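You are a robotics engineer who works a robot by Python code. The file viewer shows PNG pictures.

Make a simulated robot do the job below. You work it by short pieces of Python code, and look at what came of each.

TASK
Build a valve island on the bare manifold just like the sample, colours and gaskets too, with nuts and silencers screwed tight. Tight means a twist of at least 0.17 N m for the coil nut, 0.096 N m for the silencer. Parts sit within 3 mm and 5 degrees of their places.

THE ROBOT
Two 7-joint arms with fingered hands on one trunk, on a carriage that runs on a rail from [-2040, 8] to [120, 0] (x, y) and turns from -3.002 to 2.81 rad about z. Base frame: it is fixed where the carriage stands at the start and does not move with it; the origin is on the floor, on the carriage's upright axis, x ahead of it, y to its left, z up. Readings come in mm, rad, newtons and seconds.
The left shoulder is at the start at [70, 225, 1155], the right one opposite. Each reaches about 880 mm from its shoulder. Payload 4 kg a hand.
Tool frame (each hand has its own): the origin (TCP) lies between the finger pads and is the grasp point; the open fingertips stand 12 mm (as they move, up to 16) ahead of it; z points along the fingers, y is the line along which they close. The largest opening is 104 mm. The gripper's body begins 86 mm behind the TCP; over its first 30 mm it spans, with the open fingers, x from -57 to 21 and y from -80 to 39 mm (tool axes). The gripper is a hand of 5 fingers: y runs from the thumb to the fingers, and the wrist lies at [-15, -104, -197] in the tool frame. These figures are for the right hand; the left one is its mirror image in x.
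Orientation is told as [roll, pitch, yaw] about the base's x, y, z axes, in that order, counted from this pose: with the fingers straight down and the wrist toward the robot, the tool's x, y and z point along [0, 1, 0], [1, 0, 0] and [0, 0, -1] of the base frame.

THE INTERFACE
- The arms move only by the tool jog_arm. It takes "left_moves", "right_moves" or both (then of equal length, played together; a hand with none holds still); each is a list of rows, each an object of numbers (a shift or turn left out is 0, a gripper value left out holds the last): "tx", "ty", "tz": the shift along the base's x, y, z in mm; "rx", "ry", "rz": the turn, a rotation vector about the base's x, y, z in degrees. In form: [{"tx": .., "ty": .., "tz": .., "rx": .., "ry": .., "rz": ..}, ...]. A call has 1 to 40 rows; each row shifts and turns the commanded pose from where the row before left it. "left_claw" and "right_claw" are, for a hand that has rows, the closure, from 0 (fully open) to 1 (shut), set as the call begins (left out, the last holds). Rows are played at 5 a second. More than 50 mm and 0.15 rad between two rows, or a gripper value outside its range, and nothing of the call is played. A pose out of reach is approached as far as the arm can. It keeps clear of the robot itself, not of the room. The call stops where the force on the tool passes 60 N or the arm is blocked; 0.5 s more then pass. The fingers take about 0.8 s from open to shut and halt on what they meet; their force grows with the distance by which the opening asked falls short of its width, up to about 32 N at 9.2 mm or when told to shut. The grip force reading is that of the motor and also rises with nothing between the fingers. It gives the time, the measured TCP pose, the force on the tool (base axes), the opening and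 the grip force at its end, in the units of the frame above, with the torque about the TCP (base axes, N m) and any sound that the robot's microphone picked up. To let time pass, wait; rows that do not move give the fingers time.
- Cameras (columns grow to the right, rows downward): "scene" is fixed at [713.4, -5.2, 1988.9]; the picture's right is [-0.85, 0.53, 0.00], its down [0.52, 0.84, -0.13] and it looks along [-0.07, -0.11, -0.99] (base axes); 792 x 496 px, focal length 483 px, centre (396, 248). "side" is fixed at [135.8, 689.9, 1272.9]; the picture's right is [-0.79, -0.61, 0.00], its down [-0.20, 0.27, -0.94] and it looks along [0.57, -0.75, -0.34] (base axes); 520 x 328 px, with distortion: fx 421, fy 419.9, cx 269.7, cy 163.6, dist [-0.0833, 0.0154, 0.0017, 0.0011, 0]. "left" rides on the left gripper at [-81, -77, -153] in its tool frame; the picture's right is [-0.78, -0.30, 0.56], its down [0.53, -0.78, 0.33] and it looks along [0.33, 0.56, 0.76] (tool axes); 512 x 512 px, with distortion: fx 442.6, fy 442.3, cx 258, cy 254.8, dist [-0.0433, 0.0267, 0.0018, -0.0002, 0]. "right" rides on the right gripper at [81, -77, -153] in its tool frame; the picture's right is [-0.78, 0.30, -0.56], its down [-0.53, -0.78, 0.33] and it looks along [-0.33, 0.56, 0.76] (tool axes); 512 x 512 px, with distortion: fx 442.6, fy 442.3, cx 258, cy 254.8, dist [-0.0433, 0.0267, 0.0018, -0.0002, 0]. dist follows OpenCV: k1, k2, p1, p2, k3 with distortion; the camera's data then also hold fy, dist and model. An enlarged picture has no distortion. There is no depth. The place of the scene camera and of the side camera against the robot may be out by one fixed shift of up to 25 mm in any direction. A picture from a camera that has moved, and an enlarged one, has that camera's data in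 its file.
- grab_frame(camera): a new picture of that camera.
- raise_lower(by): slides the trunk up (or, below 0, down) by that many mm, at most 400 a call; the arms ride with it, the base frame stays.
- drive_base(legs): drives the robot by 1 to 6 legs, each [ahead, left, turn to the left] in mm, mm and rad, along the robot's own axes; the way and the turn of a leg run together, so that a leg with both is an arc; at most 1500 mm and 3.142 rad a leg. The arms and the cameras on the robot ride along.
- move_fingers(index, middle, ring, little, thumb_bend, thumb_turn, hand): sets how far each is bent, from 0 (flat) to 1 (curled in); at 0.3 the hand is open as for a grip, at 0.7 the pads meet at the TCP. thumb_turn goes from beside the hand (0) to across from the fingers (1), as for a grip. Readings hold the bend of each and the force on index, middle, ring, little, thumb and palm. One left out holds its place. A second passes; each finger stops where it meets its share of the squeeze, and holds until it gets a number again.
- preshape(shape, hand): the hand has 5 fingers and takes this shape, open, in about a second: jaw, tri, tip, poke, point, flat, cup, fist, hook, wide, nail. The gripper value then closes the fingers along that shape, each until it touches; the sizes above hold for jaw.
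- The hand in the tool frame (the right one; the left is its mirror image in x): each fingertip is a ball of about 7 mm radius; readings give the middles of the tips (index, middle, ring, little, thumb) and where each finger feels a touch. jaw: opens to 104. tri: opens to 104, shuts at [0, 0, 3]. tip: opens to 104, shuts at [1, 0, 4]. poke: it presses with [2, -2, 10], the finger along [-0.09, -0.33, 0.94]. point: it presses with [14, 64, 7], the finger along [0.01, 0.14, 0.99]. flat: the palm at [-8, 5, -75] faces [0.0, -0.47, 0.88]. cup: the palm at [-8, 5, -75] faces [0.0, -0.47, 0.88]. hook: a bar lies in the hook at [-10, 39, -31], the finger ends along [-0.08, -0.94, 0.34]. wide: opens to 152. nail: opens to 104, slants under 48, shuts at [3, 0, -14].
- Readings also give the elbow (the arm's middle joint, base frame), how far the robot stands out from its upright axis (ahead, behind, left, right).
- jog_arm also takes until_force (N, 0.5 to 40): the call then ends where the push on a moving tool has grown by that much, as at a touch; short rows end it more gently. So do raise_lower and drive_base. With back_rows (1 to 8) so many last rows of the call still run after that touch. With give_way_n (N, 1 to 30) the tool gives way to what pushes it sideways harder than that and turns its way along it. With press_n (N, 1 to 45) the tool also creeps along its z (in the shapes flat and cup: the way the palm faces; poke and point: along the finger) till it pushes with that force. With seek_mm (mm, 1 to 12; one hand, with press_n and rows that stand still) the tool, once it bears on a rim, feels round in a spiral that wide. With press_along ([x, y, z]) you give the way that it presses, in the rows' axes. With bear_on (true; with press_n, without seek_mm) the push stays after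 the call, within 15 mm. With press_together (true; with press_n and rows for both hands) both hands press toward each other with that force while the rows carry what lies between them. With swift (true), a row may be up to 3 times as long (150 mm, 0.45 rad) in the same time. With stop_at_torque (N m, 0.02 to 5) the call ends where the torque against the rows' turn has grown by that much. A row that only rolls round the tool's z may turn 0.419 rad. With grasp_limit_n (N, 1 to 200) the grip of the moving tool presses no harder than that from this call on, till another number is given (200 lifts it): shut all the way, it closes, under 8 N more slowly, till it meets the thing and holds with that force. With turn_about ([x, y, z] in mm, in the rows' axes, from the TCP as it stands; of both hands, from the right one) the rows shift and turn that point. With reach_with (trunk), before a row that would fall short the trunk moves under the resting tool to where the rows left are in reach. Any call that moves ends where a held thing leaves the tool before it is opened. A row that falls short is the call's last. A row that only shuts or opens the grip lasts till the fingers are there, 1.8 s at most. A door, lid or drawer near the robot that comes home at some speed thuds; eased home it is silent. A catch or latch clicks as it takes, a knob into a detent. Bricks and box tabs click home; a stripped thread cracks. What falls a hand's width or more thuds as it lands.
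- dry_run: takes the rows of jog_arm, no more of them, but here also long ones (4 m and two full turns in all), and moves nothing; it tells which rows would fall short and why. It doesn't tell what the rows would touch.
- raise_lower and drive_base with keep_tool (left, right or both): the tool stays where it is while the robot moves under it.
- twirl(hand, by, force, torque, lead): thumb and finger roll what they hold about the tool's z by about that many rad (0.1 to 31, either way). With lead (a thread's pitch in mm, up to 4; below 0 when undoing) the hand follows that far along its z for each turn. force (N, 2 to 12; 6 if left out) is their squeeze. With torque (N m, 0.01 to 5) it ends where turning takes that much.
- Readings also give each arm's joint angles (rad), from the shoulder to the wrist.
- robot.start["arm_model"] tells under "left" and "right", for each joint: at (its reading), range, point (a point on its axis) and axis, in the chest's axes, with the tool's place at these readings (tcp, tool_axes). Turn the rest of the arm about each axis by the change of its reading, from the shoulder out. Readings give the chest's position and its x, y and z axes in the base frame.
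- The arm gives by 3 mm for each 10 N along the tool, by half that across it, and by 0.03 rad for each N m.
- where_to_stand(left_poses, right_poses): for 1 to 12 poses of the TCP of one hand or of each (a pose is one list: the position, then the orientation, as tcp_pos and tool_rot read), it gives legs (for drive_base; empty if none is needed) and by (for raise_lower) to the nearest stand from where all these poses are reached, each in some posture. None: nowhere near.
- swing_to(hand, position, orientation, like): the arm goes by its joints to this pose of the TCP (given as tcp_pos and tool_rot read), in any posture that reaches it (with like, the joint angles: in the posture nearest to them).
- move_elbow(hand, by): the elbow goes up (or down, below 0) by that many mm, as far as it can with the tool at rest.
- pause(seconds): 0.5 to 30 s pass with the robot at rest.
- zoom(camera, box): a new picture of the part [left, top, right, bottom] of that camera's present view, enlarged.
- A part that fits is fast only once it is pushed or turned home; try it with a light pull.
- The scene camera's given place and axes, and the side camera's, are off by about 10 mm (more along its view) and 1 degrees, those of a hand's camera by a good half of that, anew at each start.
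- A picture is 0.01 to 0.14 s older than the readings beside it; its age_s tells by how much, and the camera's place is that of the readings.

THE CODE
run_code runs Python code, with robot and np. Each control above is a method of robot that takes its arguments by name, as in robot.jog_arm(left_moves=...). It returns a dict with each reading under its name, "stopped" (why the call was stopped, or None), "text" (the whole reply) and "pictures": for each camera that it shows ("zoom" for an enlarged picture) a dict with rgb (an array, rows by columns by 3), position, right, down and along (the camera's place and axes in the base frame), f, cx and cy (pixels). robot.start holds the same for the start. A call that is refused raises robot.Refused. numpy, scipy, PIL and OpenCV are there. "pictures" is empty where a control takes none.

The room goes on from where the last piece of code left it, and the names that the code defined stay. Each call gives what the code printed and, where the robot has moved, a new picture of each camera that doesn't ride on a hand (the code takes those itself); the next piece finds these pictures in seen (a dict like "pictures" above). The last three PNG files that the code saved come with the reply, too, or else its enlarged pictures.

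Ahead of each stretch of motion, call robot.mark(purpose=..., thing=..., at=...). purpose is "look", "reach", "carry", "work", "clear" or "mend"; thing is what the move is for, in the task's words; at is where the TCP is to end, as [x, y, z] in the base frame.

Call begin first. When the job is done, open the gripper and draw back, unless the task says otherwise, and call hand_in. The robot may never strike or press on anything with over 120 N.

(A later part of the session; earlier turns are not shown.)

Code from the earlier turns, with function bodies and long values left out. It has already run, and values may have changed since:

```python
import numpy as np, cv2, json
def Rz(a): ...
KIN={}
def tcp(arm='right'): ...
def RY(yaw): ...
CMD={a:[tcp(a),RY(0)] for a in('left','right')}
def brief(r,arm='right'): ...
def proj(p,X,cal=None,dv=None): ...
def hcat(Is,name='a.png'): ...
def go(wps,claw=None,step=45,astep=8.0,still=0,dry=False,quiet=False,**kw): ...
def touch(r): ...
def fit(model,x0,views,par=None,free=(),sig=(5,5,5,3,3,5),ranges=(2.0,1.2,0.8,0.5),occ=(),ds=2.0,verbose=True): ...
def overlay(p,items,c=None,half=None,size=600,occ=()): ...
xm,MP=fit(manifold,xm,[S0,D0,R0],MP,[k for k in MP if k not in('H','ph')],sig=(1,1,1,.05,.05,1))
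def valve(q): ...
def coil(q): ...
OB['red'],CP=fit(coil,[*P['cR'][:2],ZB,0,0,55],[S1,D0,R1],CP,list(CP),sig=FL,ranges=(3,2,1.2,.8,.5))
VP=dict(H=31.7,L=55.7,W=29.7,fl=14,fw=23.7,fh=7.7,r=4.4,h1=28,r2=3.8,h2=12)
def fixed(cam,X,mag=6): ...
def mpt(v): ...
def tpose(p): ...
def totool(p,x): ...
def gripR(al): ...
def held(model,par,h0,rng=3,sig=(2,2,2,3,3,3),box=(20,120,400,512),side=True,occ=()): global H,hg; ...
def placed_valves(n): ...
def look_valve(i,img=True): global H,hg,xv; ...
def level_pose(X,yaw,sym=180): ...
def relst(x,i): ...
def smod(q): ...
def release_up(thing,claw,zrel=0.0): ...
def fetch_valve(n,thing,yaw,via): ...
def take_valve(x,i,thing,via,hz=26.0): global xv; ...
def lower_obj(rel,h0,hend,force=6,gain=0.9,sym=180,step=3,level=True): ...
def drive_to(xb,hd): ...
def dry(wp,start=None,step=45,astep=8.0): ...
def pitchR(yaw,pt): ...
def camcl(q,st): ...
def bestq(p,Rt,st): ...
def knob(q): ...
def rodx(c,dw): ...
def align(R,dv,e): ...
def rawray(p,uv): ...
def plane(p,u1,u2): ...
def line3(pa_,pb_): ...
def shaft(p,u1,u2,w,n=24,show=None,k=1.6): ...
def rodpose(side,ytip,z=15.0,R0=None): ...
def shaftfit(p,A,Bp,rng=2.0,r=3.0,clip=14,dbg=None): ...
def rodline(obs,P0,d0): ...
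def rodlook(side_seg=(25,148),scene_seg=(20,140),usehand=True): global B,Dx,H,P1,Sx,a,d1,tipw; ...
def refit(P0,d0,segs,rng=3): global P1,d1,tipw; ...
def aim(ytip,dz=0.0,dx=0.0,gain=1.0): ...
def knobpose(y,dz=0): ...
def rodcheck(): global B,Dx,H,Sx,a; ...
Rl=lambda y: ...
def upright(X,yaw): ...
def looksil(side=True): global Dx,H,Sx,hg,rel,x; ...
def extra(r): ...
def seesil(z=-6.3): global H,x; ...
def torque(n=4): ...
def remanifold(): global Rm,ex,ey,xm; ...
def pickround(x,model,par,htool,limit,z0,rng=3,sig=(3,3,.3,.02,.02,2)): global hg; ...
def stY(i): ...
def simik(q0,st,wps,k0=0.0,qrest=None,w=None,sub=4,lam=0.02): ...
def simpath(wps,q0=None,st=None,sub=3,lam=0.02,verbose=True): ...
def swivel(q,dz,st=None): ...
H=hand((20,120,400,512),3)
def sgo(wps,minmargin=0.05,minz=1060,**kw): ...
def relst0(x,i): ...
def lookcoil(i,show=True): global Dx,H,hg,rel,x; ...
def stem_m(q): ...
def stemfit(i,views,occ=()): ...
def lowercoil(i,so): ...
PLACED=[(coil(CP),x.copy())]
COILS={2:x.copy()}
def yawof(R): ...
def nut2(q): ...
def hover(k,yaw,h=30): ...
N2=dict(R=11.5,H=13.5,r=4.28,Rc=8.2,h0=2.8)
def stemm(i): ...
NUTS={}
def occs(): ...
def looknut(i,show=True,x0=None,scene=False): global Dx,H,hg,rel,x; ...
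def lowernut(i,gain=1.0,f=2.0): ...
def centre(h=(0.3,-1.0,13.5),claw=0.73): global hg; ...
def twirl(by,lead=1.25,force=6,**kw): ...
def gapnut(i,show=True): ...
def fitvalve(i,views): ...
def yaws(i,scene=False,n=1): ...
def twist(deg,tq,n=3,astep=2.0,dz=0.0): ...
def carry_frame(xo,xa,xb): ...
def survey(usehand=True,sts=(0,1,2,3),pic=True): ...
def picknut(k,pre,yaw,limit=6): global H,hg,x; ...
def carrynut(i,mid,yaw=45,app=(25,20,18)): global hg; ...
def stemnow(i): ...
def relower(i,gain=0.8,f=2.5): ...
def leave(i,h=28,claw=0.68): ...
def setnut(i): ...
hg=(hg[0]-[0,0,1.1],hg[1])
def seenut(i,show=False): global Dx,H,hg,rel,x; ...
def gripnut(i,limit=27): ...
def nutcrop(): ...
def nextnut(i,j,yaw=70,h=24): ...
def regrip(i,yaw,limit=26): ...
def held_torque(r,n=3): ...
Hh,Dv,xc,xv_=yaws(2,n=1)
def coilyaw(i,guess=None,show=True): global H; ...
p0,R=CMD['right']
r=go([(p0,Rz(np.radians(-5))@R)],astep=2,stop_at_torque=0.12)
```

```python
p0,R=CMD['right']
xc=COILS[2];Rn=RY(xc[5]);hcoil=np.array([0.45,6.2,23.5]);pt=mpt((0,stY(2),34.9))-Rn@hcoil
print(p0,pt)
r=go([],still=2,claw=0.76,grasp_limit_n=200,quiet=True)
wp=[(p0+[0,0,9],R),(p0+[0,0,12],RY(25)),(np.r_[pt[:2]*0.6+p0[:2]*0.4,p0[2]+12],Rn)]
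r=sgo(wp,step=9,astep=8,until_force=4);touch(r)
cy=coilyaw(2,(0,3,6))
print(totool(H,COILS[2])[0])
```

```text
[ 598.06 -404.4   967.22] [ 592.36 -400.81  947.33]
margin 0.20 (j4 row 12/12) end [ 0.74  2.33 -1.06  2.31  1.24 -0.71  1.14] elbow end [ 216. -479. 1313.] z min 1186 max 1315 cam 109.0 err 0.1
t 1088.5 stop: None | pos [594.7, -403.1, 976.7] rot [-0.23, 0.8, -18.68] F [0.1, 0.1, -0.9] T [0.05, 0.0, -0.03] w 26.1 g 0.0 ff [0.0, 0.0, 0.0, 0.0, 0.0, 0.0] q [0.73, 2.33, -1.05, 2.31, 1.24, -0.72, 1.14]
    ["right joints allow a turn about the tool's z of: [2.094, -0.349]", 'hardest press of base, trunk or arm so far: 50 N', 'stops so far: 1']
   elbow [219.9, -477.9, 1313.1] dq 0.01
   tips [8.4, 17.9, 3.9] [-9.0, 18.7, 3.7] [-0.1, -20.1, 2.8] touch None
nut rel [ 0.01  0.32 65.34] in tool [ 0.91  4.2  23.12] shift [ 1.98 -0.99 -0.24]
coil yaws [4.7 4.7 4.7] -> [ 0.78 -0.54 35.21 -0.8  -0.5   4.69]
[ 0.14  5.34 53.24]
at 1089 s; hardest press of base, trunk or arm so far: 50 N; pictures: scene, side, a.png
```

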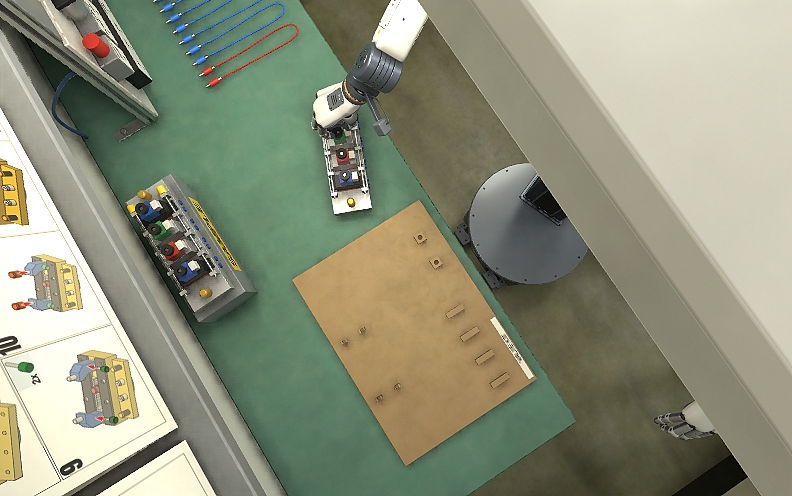

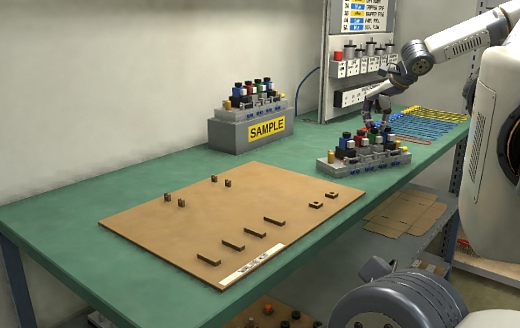

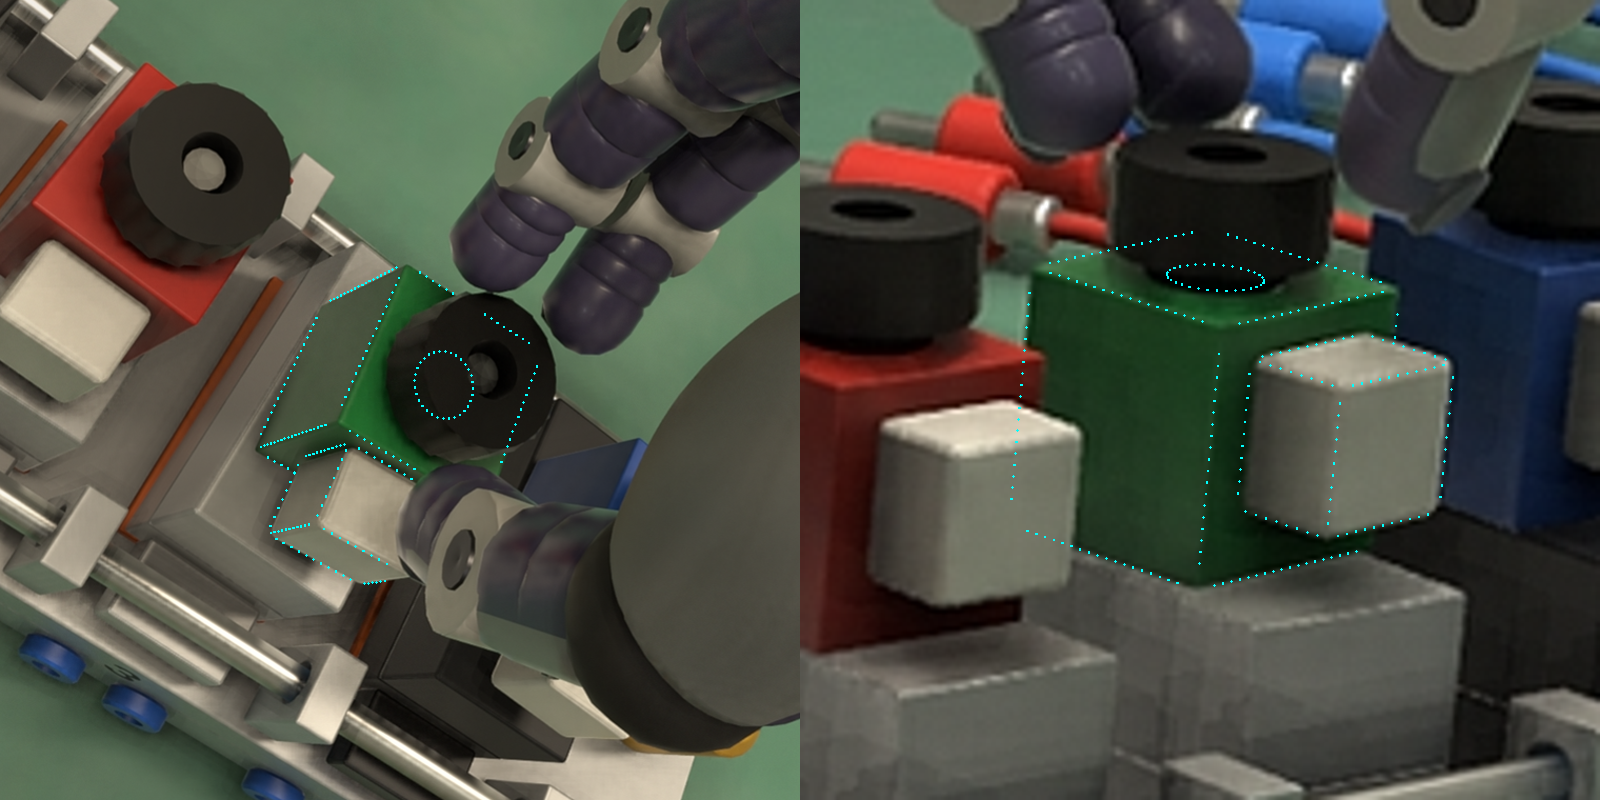

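```python
p0,R=CMD['right'];a,B=tpose(H);off=p0-a
Rn=RY(xm[5]);pt=np.r_[COILS[2][:2],mpt((0,0,34.9))[2]]-Rn@hcoil+(p0-a)*[.6,.6,.6]
print(p0,a,pt)
r=go([],still=2,claw=0.50,quiet=True)
r=sgo([(np.r_[pt[:2],p0[2]-6],Rn),(pt,Rn,6)],until_force=4);touch(r)
cy=coilyaw(2,(0,3,6));print(totool(H,COILS[2])[0])
```

```text
[ 594.64 -402.25  979.22] [ 594.56 -401.57  977.45] [ 593.06 -401.52  948.39]
margin 0.17 (j4 row 2/2) end [ 0.75  2.26 -1.13  2.34  1.04 -0.77  1.36] elbow end [ 233. -489. 1297.] z min 1297 max 1309 cam 109.0 err 0.0
t 1091.2 stop: None | pos [593.6, -399.5, 947.9] rot [-0.29, 0.86, -23.03] F [-0.3, 0.3, 0.2] T [0.02, -0.01, -0.02] w 51.7 g 0.0 ff [0.0, 0.1, 0.1, 0.0, 0.0, 0.0] q [0.73, 2.26, -1.12, 2.34, 1.06, -0.78, 1.35]
    ["right joints allow a turn about the tool's z of: [1.92, -0.349]", 'hardest press of base, trunk or arm so far: 50 N', 'stops so far: 1']
   elbow [237.2, -488.0, 1300.7] dq 0.02
   tips [9.5, 33.2, 4.2] [-8.5, 33.4, 4.5] [-0.5, -33.4, 2.9] touch None
nut rel [-0.26  0.36 65.41] in tool [-0.19  5.89 -6.83] shift [-0.85  0.13  0.49]
coil yaws [5.1 5.1 5.1] -> [ 0.7  -0.57 35.23 -1.   -0.47  5.07]
[-0.97  7.29 23.34]
at 1091 s; hardest press of base, trunk or arm so far: 50 N; pictures: scene, side, a.png
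```

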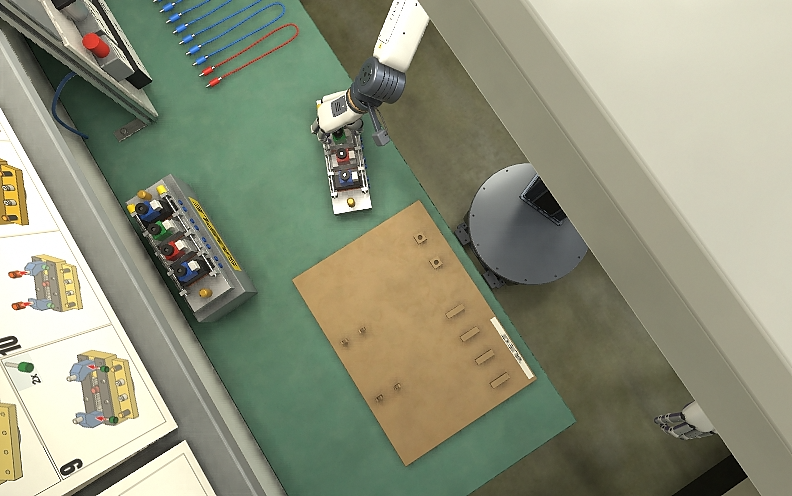

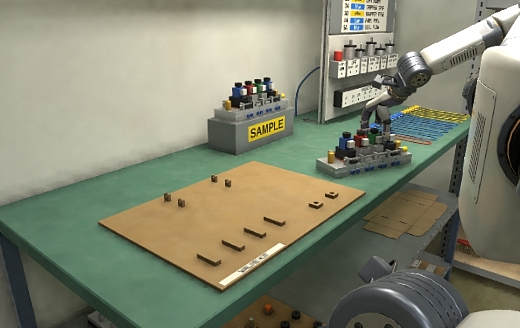

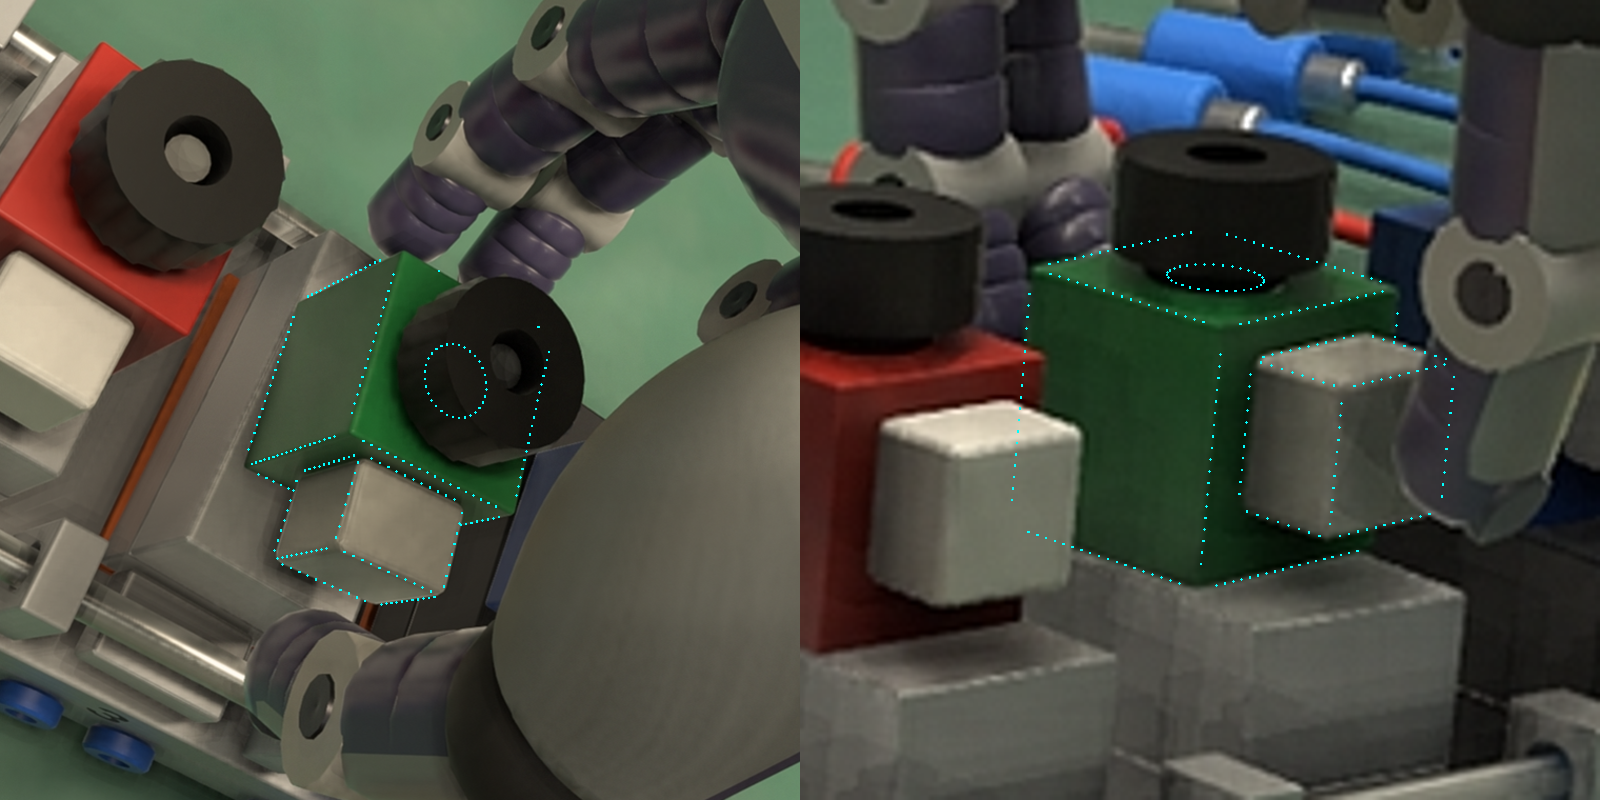

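```python
r=go([],still=4,claw=1.0,grasp_limit_n=8);touch(r)
cy=coilyaw(2,(-2,1,4));print(totool(H,COILS[2])[0])
```

```text
t 1093.0 stop: None | pos [593.8, -399.8, 948.3] rot [-0.29, 0.74, -23.03] F [1.6, -0.7, -0.6] T [0.01, 0.01, 0.0] w 36.0 g 7.7 ff [4.1, 4.3, 0.0, 0.0, 7.7, 0.0] q [0.73, 2.26, -1.12, 2.34, 1.06, -0.78, 1.35]
    ["right joints allow a turn about the tool's z of: [1.92, -0.349]", 'hardest press of base, trunk or arm so far: 50 N', 'stops so far: 1']
   tips [8.5, 23.6, 4.3] [-8.7, 24.7, 4.5] [-0.5, -26.7, 2.6] touch [[9.0, 18.8, 3.5], [-8.9, 20.6, 4.4], None, None, [0.6, -22.2, 1.9]]
nut rel [-0.4   0.47 65.43] in tool [ 0.3   5.38 -6.58] shift [-0.78 -0.11  0.23]
coil yaws [3.4 3.5 3.6] -> [-0.76 -0.54 35.23 -0.99 -0.55  3.49]
[-0.54  5.41 23.62]
at 1093 s; hardest press of base, trunk or arm so far: 50 N; pictures: scene, side, a.png
```

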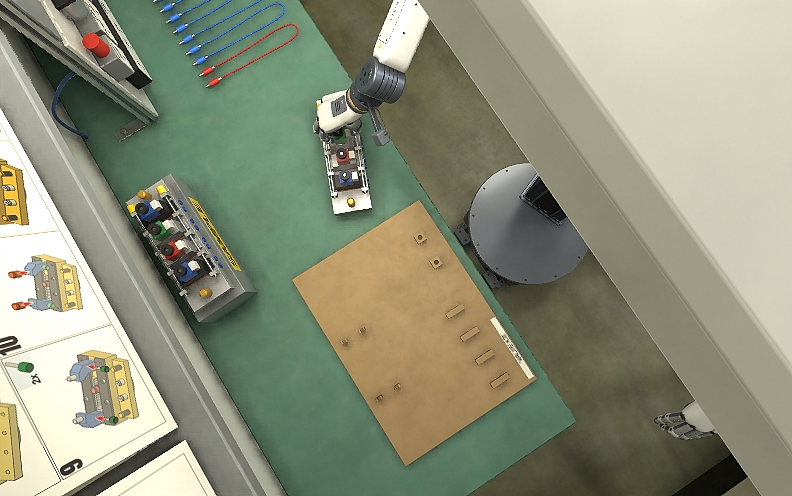

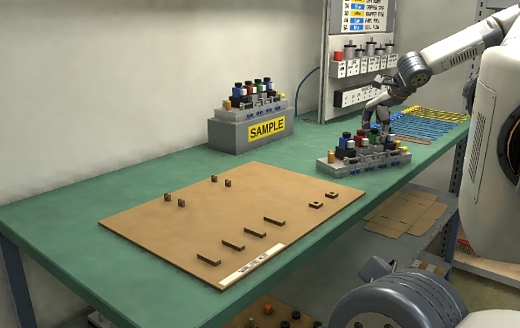

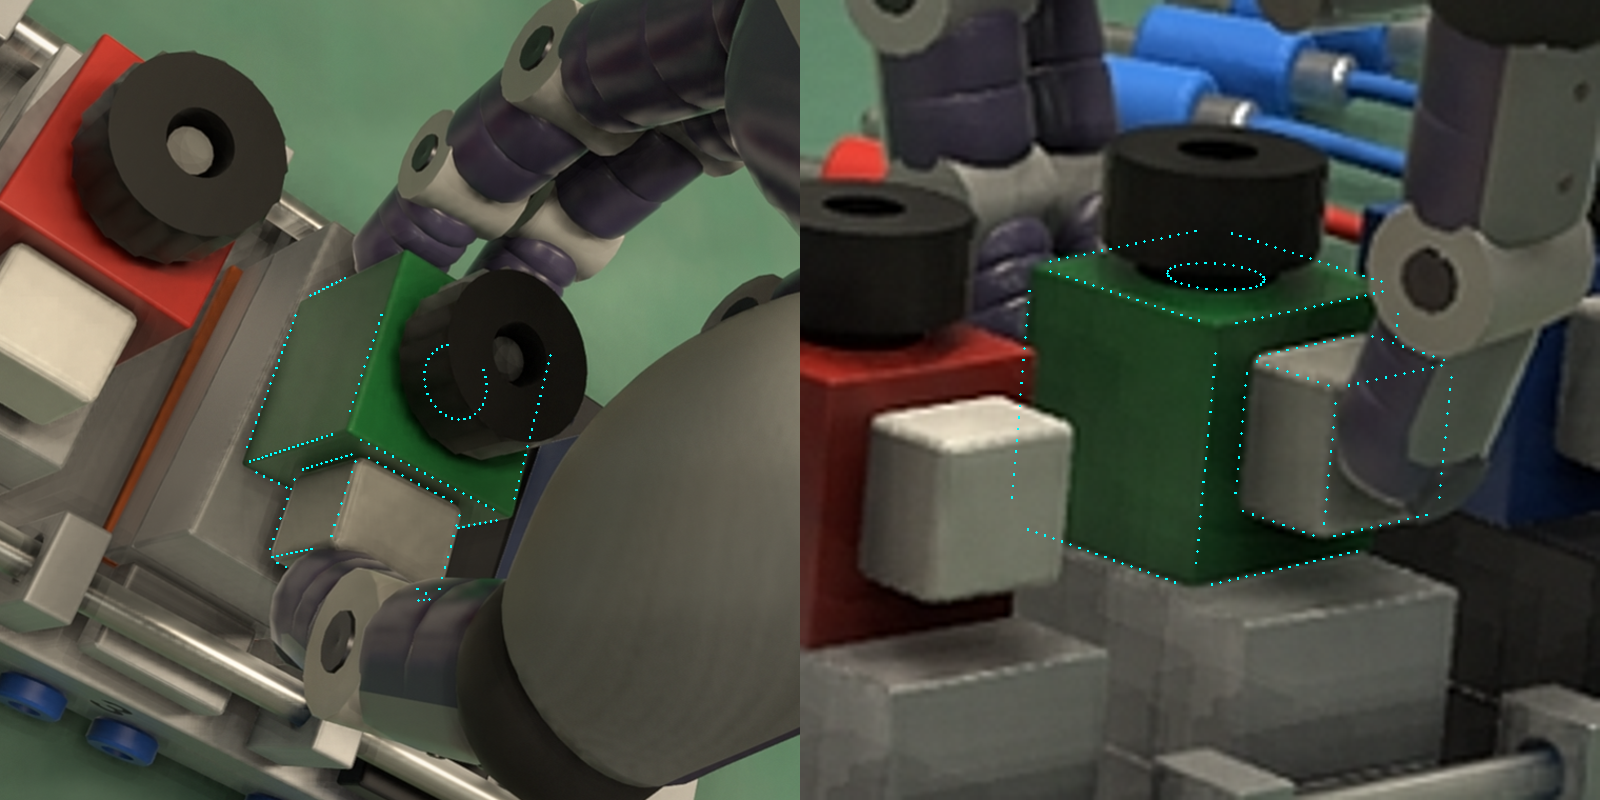

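```python
def turncoil(deg):
    p0,R=CMD['right'];hc_=totool(H,COILS[2])[0];c=p0+R@hc_;Rn=Rz(np.radians(deg))@R
    r=sgo([(c-Rn@hc_,Rn)],astep=2,stop_at_torque=0.15);return r
r=turncoil(-4.0)
cy=coilyaw(2,(-2,0,2))
```

```text
margin 0.16 (j4 row 1/1) end [ 0.74  2.25 -1.11  2.35  1.03 -0.84  1.44] elbow end [ 238. -491. 1295.] z min 1294 max 1294 cam 109.0 err 0.0
t 1093.7 stop: None | pos [593.9, -399.6, 948.3] rot [-0.23, 0.92, -26.93] F [0.5, -1.0, -1.2] T [-0.01, 0.01, 0.04] w 36.0 g 8.5 ff [4.0, 4.1, 0.0, 0.1, 7.7, 0.1] q [0.73, 2.24, -1.1, 2.34, 1.05, -0.84, 1.43]
    ["right joints allow a turn about the tool's z of: [2.793, -0.349]", 'hardest press of base, trunk or arm so far: 50 N', 'stops so far: 1']
   elbow [245.2, -489.2, 1295.0] dq 0.02
nut rel [-0.34  0.39 65.43] in tool [ 0.4   5.32 -6.62] shift [-1.25  0.7  -0.46]
coil yaws [0.3 0.3 0.3] -> [-0.71 -0.55 35.17 -0.87 -0.56  0.26]
at 1094 s; hardest press of base, trunk or arm so far: 50 N; pictures: scene, side, a.png
```

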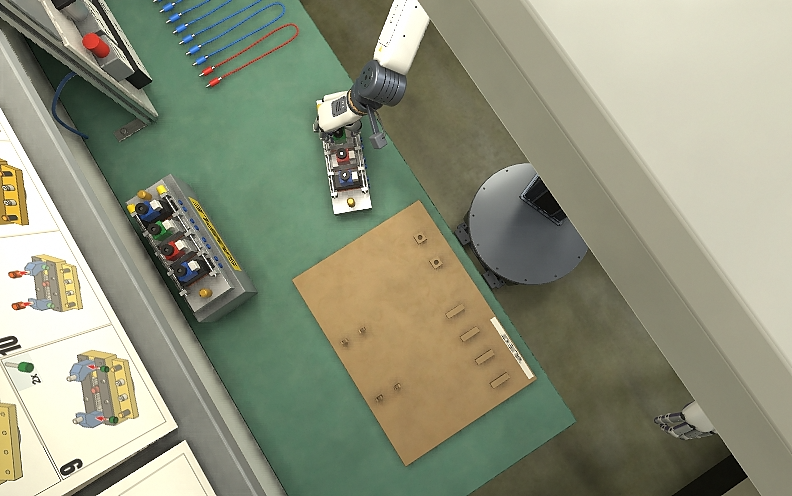

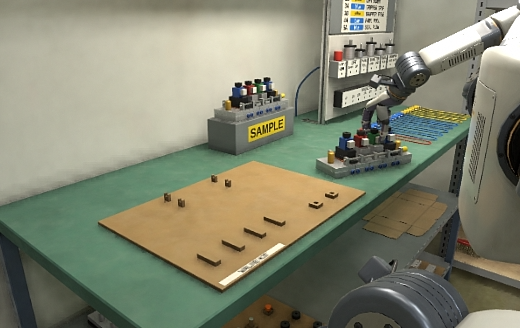

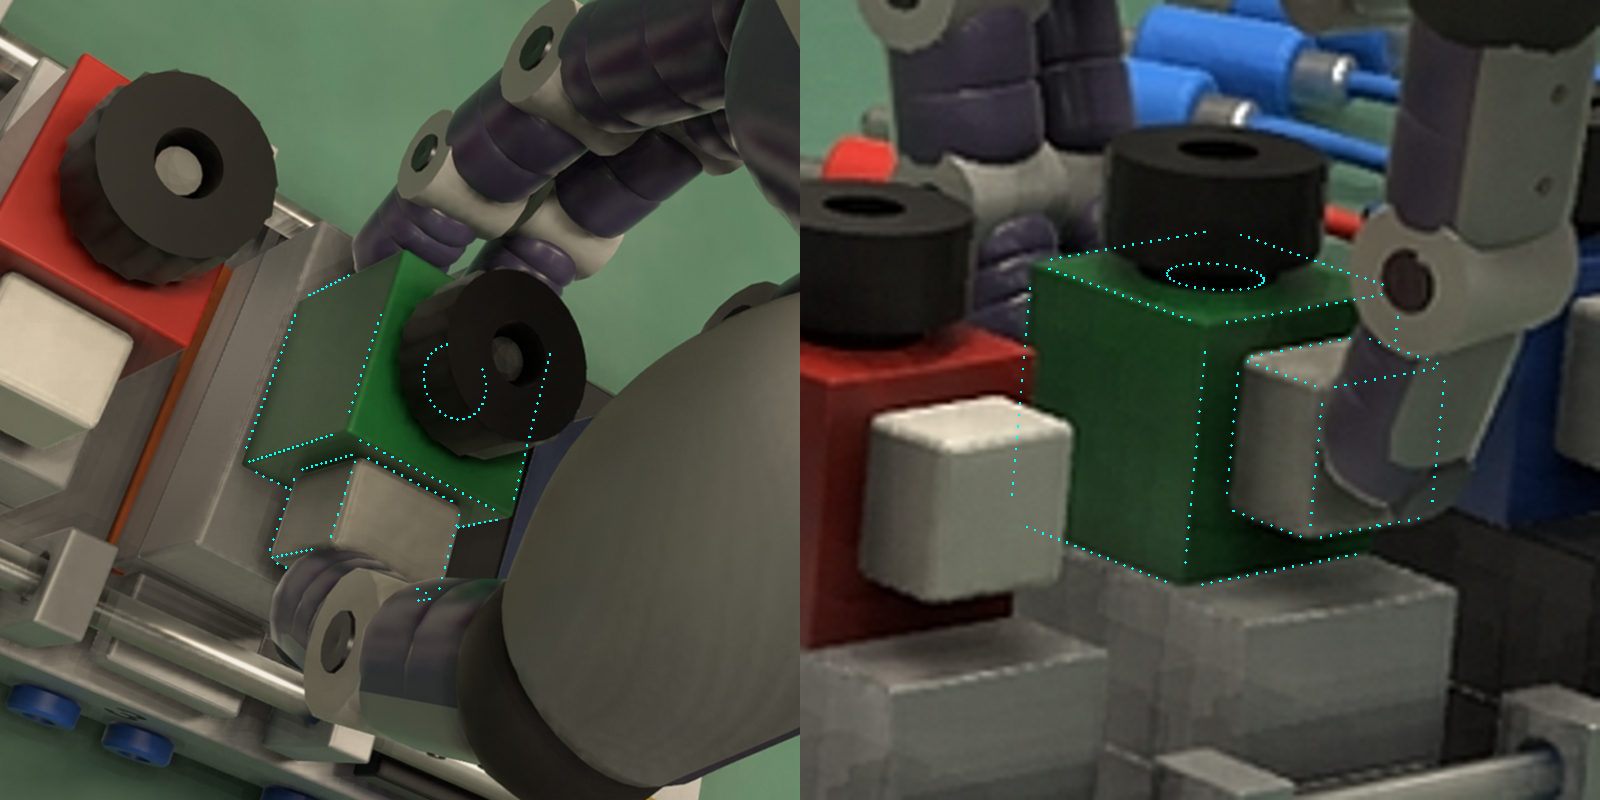

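```python
HT=np.array([0.45,0.2,13.6])
p0,R=CMD['right'];Rn=RY(66);pt=NUTS[2][:3]-Rn@HT
wp1=[(p0+[0,0,28],R)]
wp2=[(np.r_[pt[:2]*0.5+p0[:2]*0.5,pt[2]+13],RY(0)),(pt+[0,0,13],RY(45)),(pt+[0,0,11],Rn)]
m,q1,E=simpath(wp1+wp2+[(pt,Rn)])
for d in (100,125): simpath([(pt,RY(66-d/2)),(pt,RY(66-d))],q1)
```

```text
margin 0.17 (j4 row 1/15) end [ 1.26  2.04 -1.34  1.8   2.28 -1.19 -1.17] elbow end [ 250. -525. 1188.] z min 1187 max 1316 cam 85.0 err 0.1
margin 0.17 (j4 row 14/14) end [ 0.69  2.25 -1.    2.34  1.1  -0.94  1.53] elbow end [ 245. -486. 1304.] z min 1193 max 1323 cam 110.0 err 0.1
margin 0.17 (j4 row 14/16) end [ 0.59  2.11 -0.81  2.32  1.16 -1.34  1.93] elbow end [ 291. -495. 1286.] z min 1194 max 1323 cam 110.0 err 0.1
at 1094 s; hardest press of base, trunk or arm so far: 50 N; pictures: none, as the robot has not moved
```

```python
r=go([],still=2,claw=0.52,grasp_limit_n=200,quiet=True)
r=go([(p0+[0,0,8],R),(p0+[0,0,31],R)],step=12,quiet=True)
robot.mark(purpose="reach",thing="coil nut on station 3",at=list(map(float,pt)))
r=sgo(wp2,astep=8,claw=0.73,until_force=4,quiet=True);brief(r)
def gripnut2(i,limit=27):
    seenut(i);p0,R=CMD['right'];d=R@(hg[0]-HT)
    r=go([(p0+d*[.85,.85,0.3],R,4),(p0+d*[.85,.85,0.9],R,3)],until_force=4,quiet=True)
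    if r['stopped']: brief(r);touch(r);seenut(i,show=True);return r
    seenut(i);p0,R=CMD['right'];d=R@(hg[0]-HT)
    if np.abs(d).max()>1.0: r=go([(p0+d*0.7,R)],quiet=True);seenut(i)
    if hg[0][2]<12.7: print('too deep');seenut(i,show=True);return r
    r=go([],still=4,claw=1.0,grasp_limit_n=limit);touch(r);coilyaw(i,(-3,0,3));return r
if not r['stopped']: r=gripnut2(2)
```

```text
margin 0.19 (j4 row 1/13) end [ 1.27  2.04 -1.31  1.8   2.28 -1.22 -1.15] elbow end [ 250. -525. 1188.] z min 1187 max 1314 cam 84.0 err 0.1
   elbow [243.8, -525.2, 1188.6] dq 0.02
t 1099.4 stop: None | pos [598.9, -401.9, 978.4] rot [-0.29, 0.46, 65.83] F [-0.1, 0.6, -0.6] T [0.02, -0.02, 0.01] w 26.6 g 0.0 ff [0.0, 0.0, 0.1, 0.0, 0.1, 0.0] q [1.25, 2.04, -1.31, 1.81, 2.27, -1.2, -1.14]
nut rel [-0.22 -0.39 65.16] in tool [ 0.01 -1.7  22.86] shift [ 0.84  0.61 -1.5 ]
nut rel [-0.39 -0.16 65.21] in tool [ 0.39  0.8  15.33] shift [ 0.2   0.21 -0.35]
nut rel [-0.39 -0.21 65.25] in tool [ 0.35  0.53 13.71] shift [0.56 0.29 0.78]
t 1102.3 stop: None | pos [597.3, -403.5, 966.6] rot [-0.29, 0.46, 65.72] F [-0.2, 0.4, 0.0] T [0.02, 0.03, 0.02] w 16.5 g 19.5 ff [8.5, 9.4, 0.0, 0.0, 16.4, 0.0] q [1.25, 2.04, -1.34, 1.81, 2.27, -1.18, -1.16]
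    ["right joints allow a turn about the tool's z of: [1.047, -1.396]", 'hardest press of base, trunk or arm so far: 50 N', 'stops so far: 1']
   tips [8.6, 15.0, 4.4] [-9.3, 14.9, 4.0] [-0.3, -15.7, 1.9] touch [[5.0, 10.9, 4.1], [-8.0, 11.5, 3.7], None, None, [0.7, -11.3, 2.0]]
nut rel [-0.25  0.05 65.18] in tool [ 0.05  0.41 12.49] shift [ 0.73 -0.96 -0.33]
coil yaws [-1.2 -1.3 -1.2] -> [-0.37 -1.38 34.8  -0.75  0.01 -1.2 ]
at 1102 s; hardest press of base, trunk or arm so far: 50 N; pictures: scene, side, a.png
```

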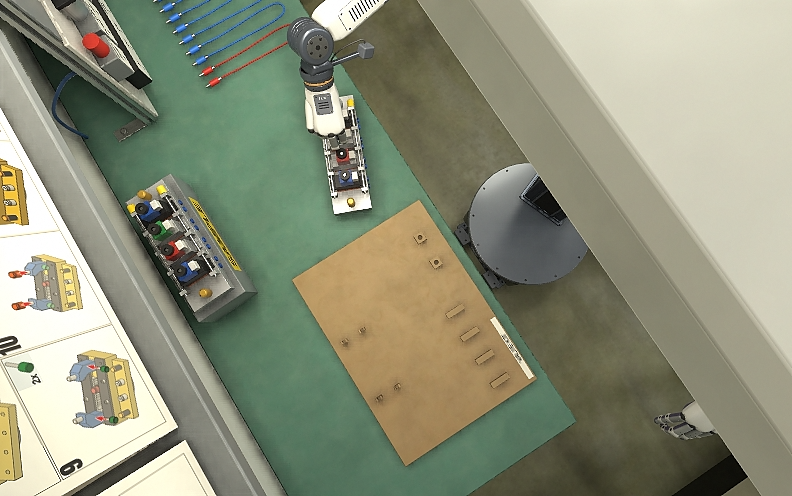

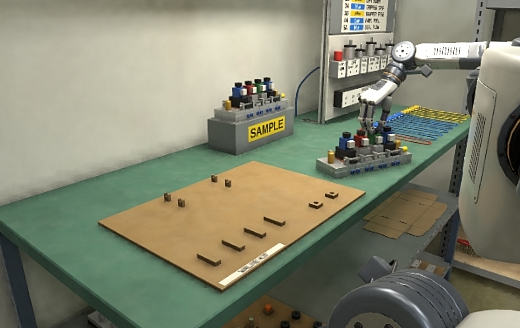

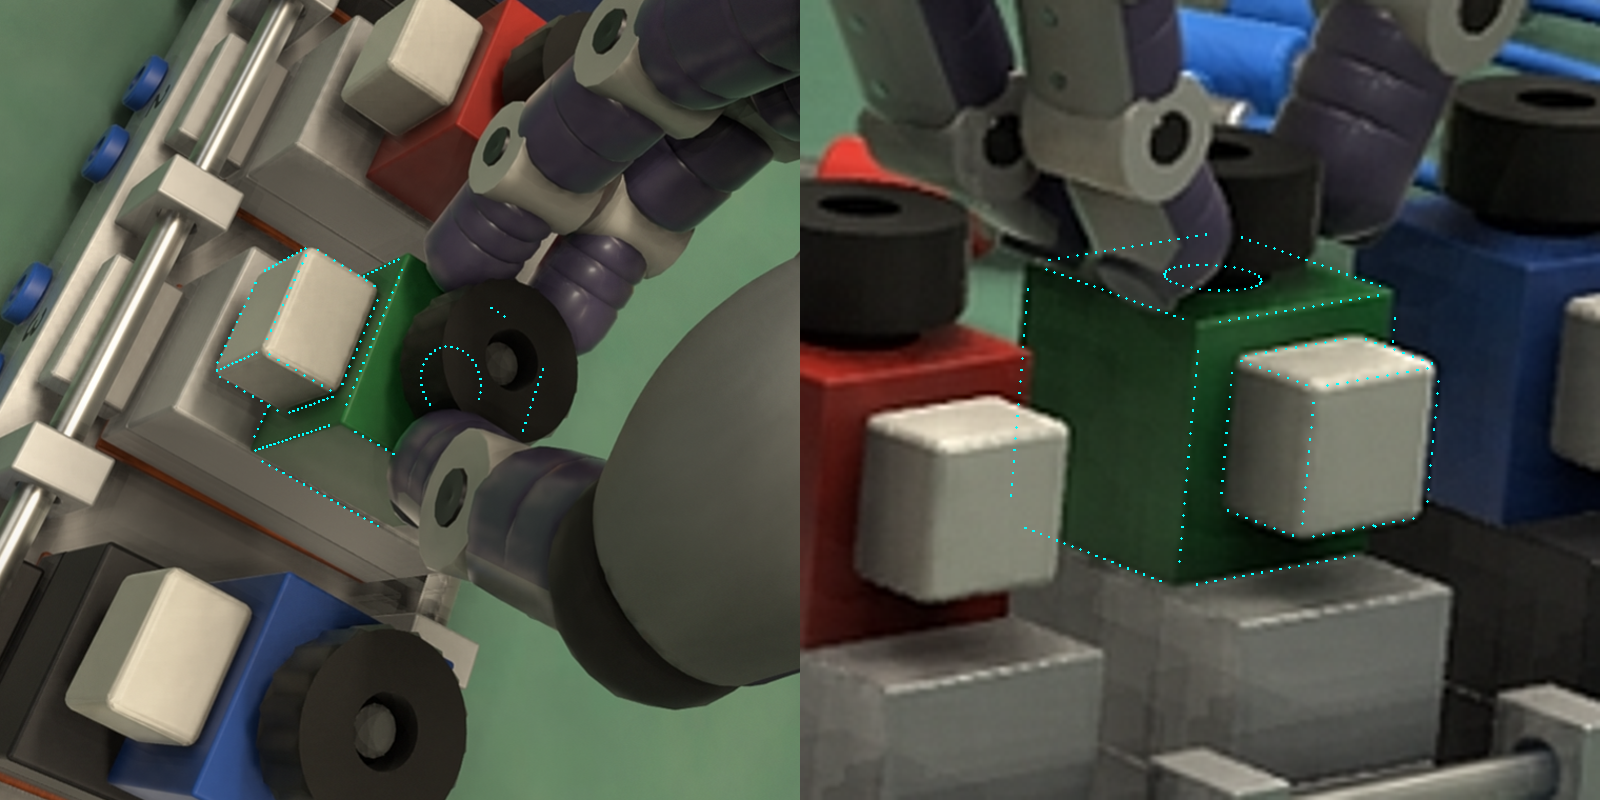

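```python
I=2
robot.mark(purpose="work",thing="coil nut on station 3",at=list(map(float,tcp())))
r=twist(45,0.195,astep=3.0,dz=0.0,n=1)
cy=coilyaw(I,(-4,-1,2))
```

```text
t 1105.8 stop: None | pos [596.8, -403.2, 966.8] rot [-0.06, 0.63, 20.86] F [0.8, 1.0, -0.4] T [-0.02, -0.06, 0.03] w 15.9 g 18.8 ff [7.1, 10.6, 0.1, 0.0, 16.4, 0.0] q [0.99, 2.26, -1.26, 2.11, 1.95, -0.63, -0.22]
    ["right joints allow a turn about the tool's z of: [0.175, -2.094]", 'hardest press of base, trunk or arm so far: 50 N', 'stops so far: 1']
   tips [9.9, 12.3, 3.7] [-9.1, 16.4, 4.4] [-1.5, -15.9, 2.2] touch [[5.7, 10.2, 2.7], [-7.0, 11.1, 4.4], None, None, [-1.7, -11.3, 2.6]]
nut rel [ 0.04 -0.75 65.35] in tool [-0.57  0.65 12.88] shift [ 0.4   0.12 -0.98]
coil yaws [-0.5 -0.3 -0.2] -> [-0.12 -1.04 35.29  0.6  -0.98 -0.26]
at 1106 s; hardest press of base, trunk or arm so far: 50 N; pictures: scene, side, a.png
```

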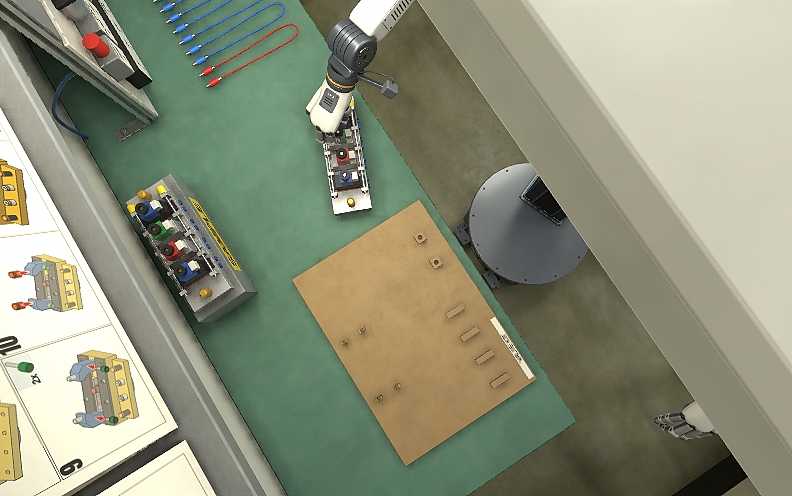

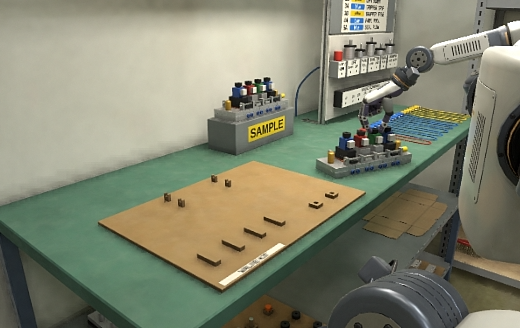

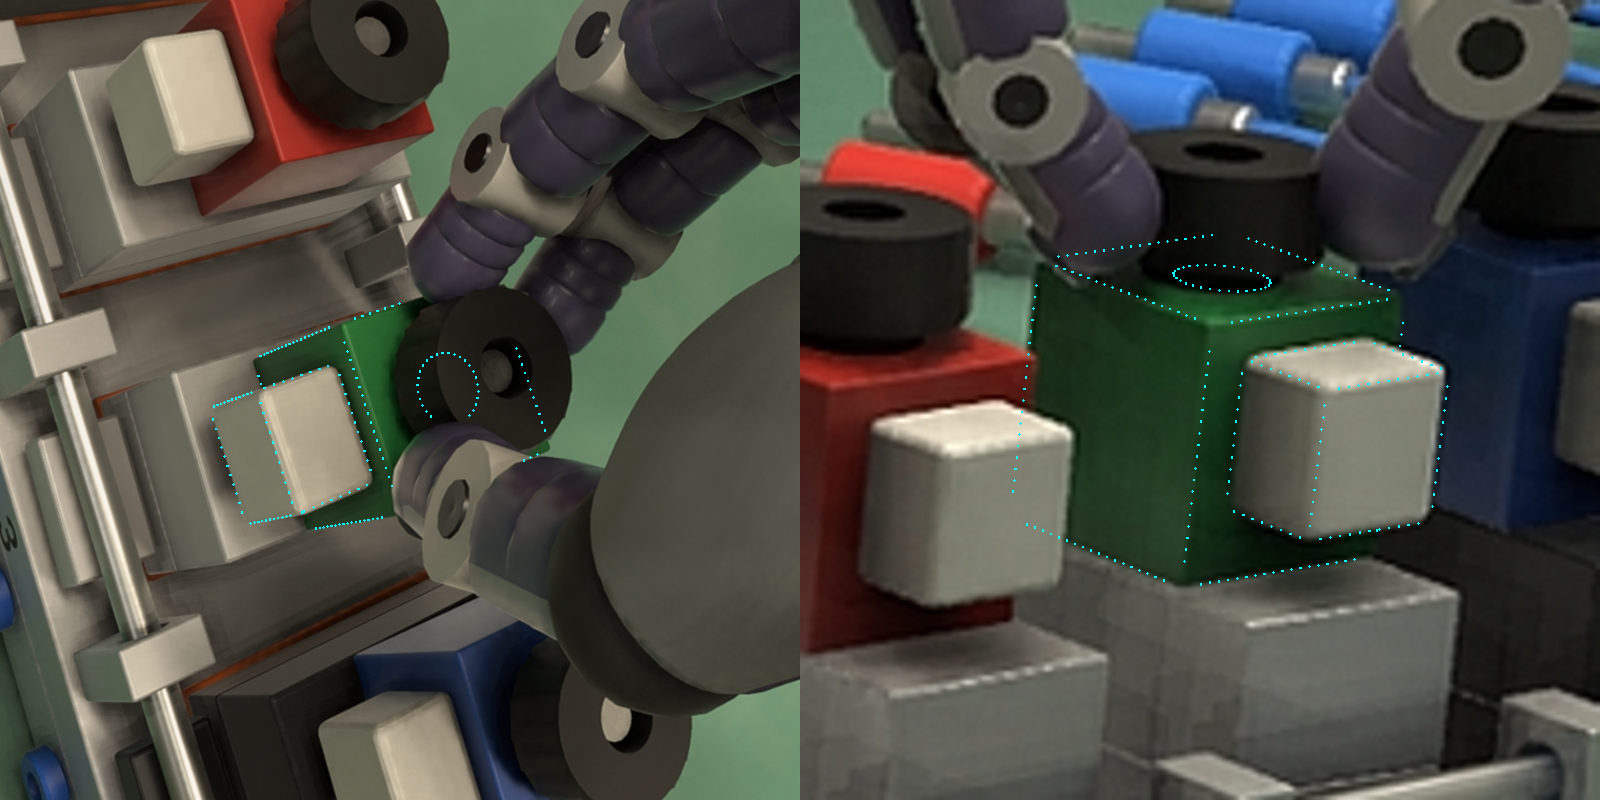

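```python
p0,R=CMD['right']
print(KIN['right']['rg'].T)
for d in (30,60,78):
    simpath([(p0,Rz(np.radians(-d))@R)]);t=go([(p0,Rz(np.radians(-d))@R)],astep=3,dry=True)
```

```text
[[-1.15 -0.4  -2.57  0.03 -2.86 -2.01 -3.  ]
 [ 2.97  2.57  2.57  2.51  2.86  2.01  3.  ]]
margin 0.21 (j2 row 3/4) end [ 0.7   2.35 -1.11  2.27  1.32 -0.53  0.91] elbow end [ 221. -474. 1321.] z min 1280 max 1321 cam 109.0 err 0.1
10 every row is in reach

margin 0.17 (j4 row 8/8) end [ 0.68  2.23 -0.96  2.34  1.11 -1.02  1.61] elbow end [ 252. -488. 1303.] z min 1281 max 1321 cam 110.0 err 0.1
20 every row is in reach

margin 0.17 (j4 row 8/10) end [ 0.6   2.13 -0.83  2.32  1.15 -1.3   1.9 ] elbow end [ 286. -494. 1289.] z min 1282 max 1322 cam 110.0 err 0.1
26 every row is in reach

at 1106 s; hardest press of base, trunk or arm so far: 50 N; pictures: scene, side
```

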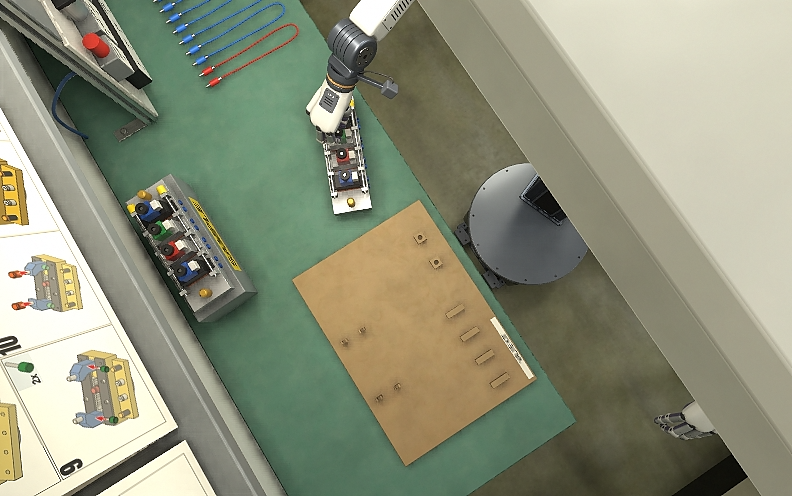

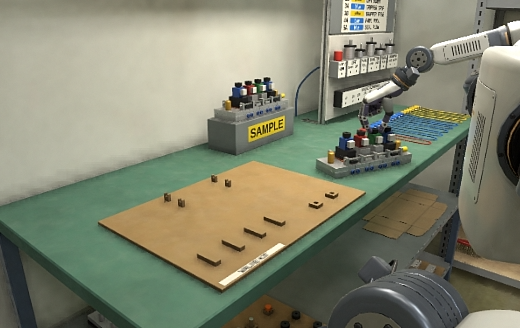

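```python
r=go([],still=3,claw=1.0,grasp_limit_n=27);touch(r)
seenut(I,show=True)
```

```text
t 1107.0 stop: None | pos [597.2, -403.3, 967.0] rot [-0.06, 0.63, 20.97] F [1.2, 0.0, 0.2] T [0.0, -0.02, 0.04] w 15.6 g 19.0 ff [7.6, 9.0, 0.0, 0.1, 15.8, 0.0] q [0.99, 2.26, -1.25, 2.11, 1.95, -0.64, -0.23]
    ["right joints allow a turn about the tool's z of: [0.175, -2.094]", 'hardest press of base, trunk or arm so far: 50 N', 'stops so far: 1']
   tips [9.0, 13.1, 3.8] [-9.7, 15.0, 4.5] [1.5, -16.4, 2.4] touch [[6.2, 9.7, 3.8], [-8.1, 11.7, 4.5], None, None, [0.4, -11.6, 2.2]]
nut rel [-0.03 -0.51 65.3 ] in tool [-0.16  0.42 13.04] shift [ 0.48  0.15 -1.06]
at 1107 s; hardest press of base, trunk or arm so far: 50 N; pictures: scene, side, a.png
```

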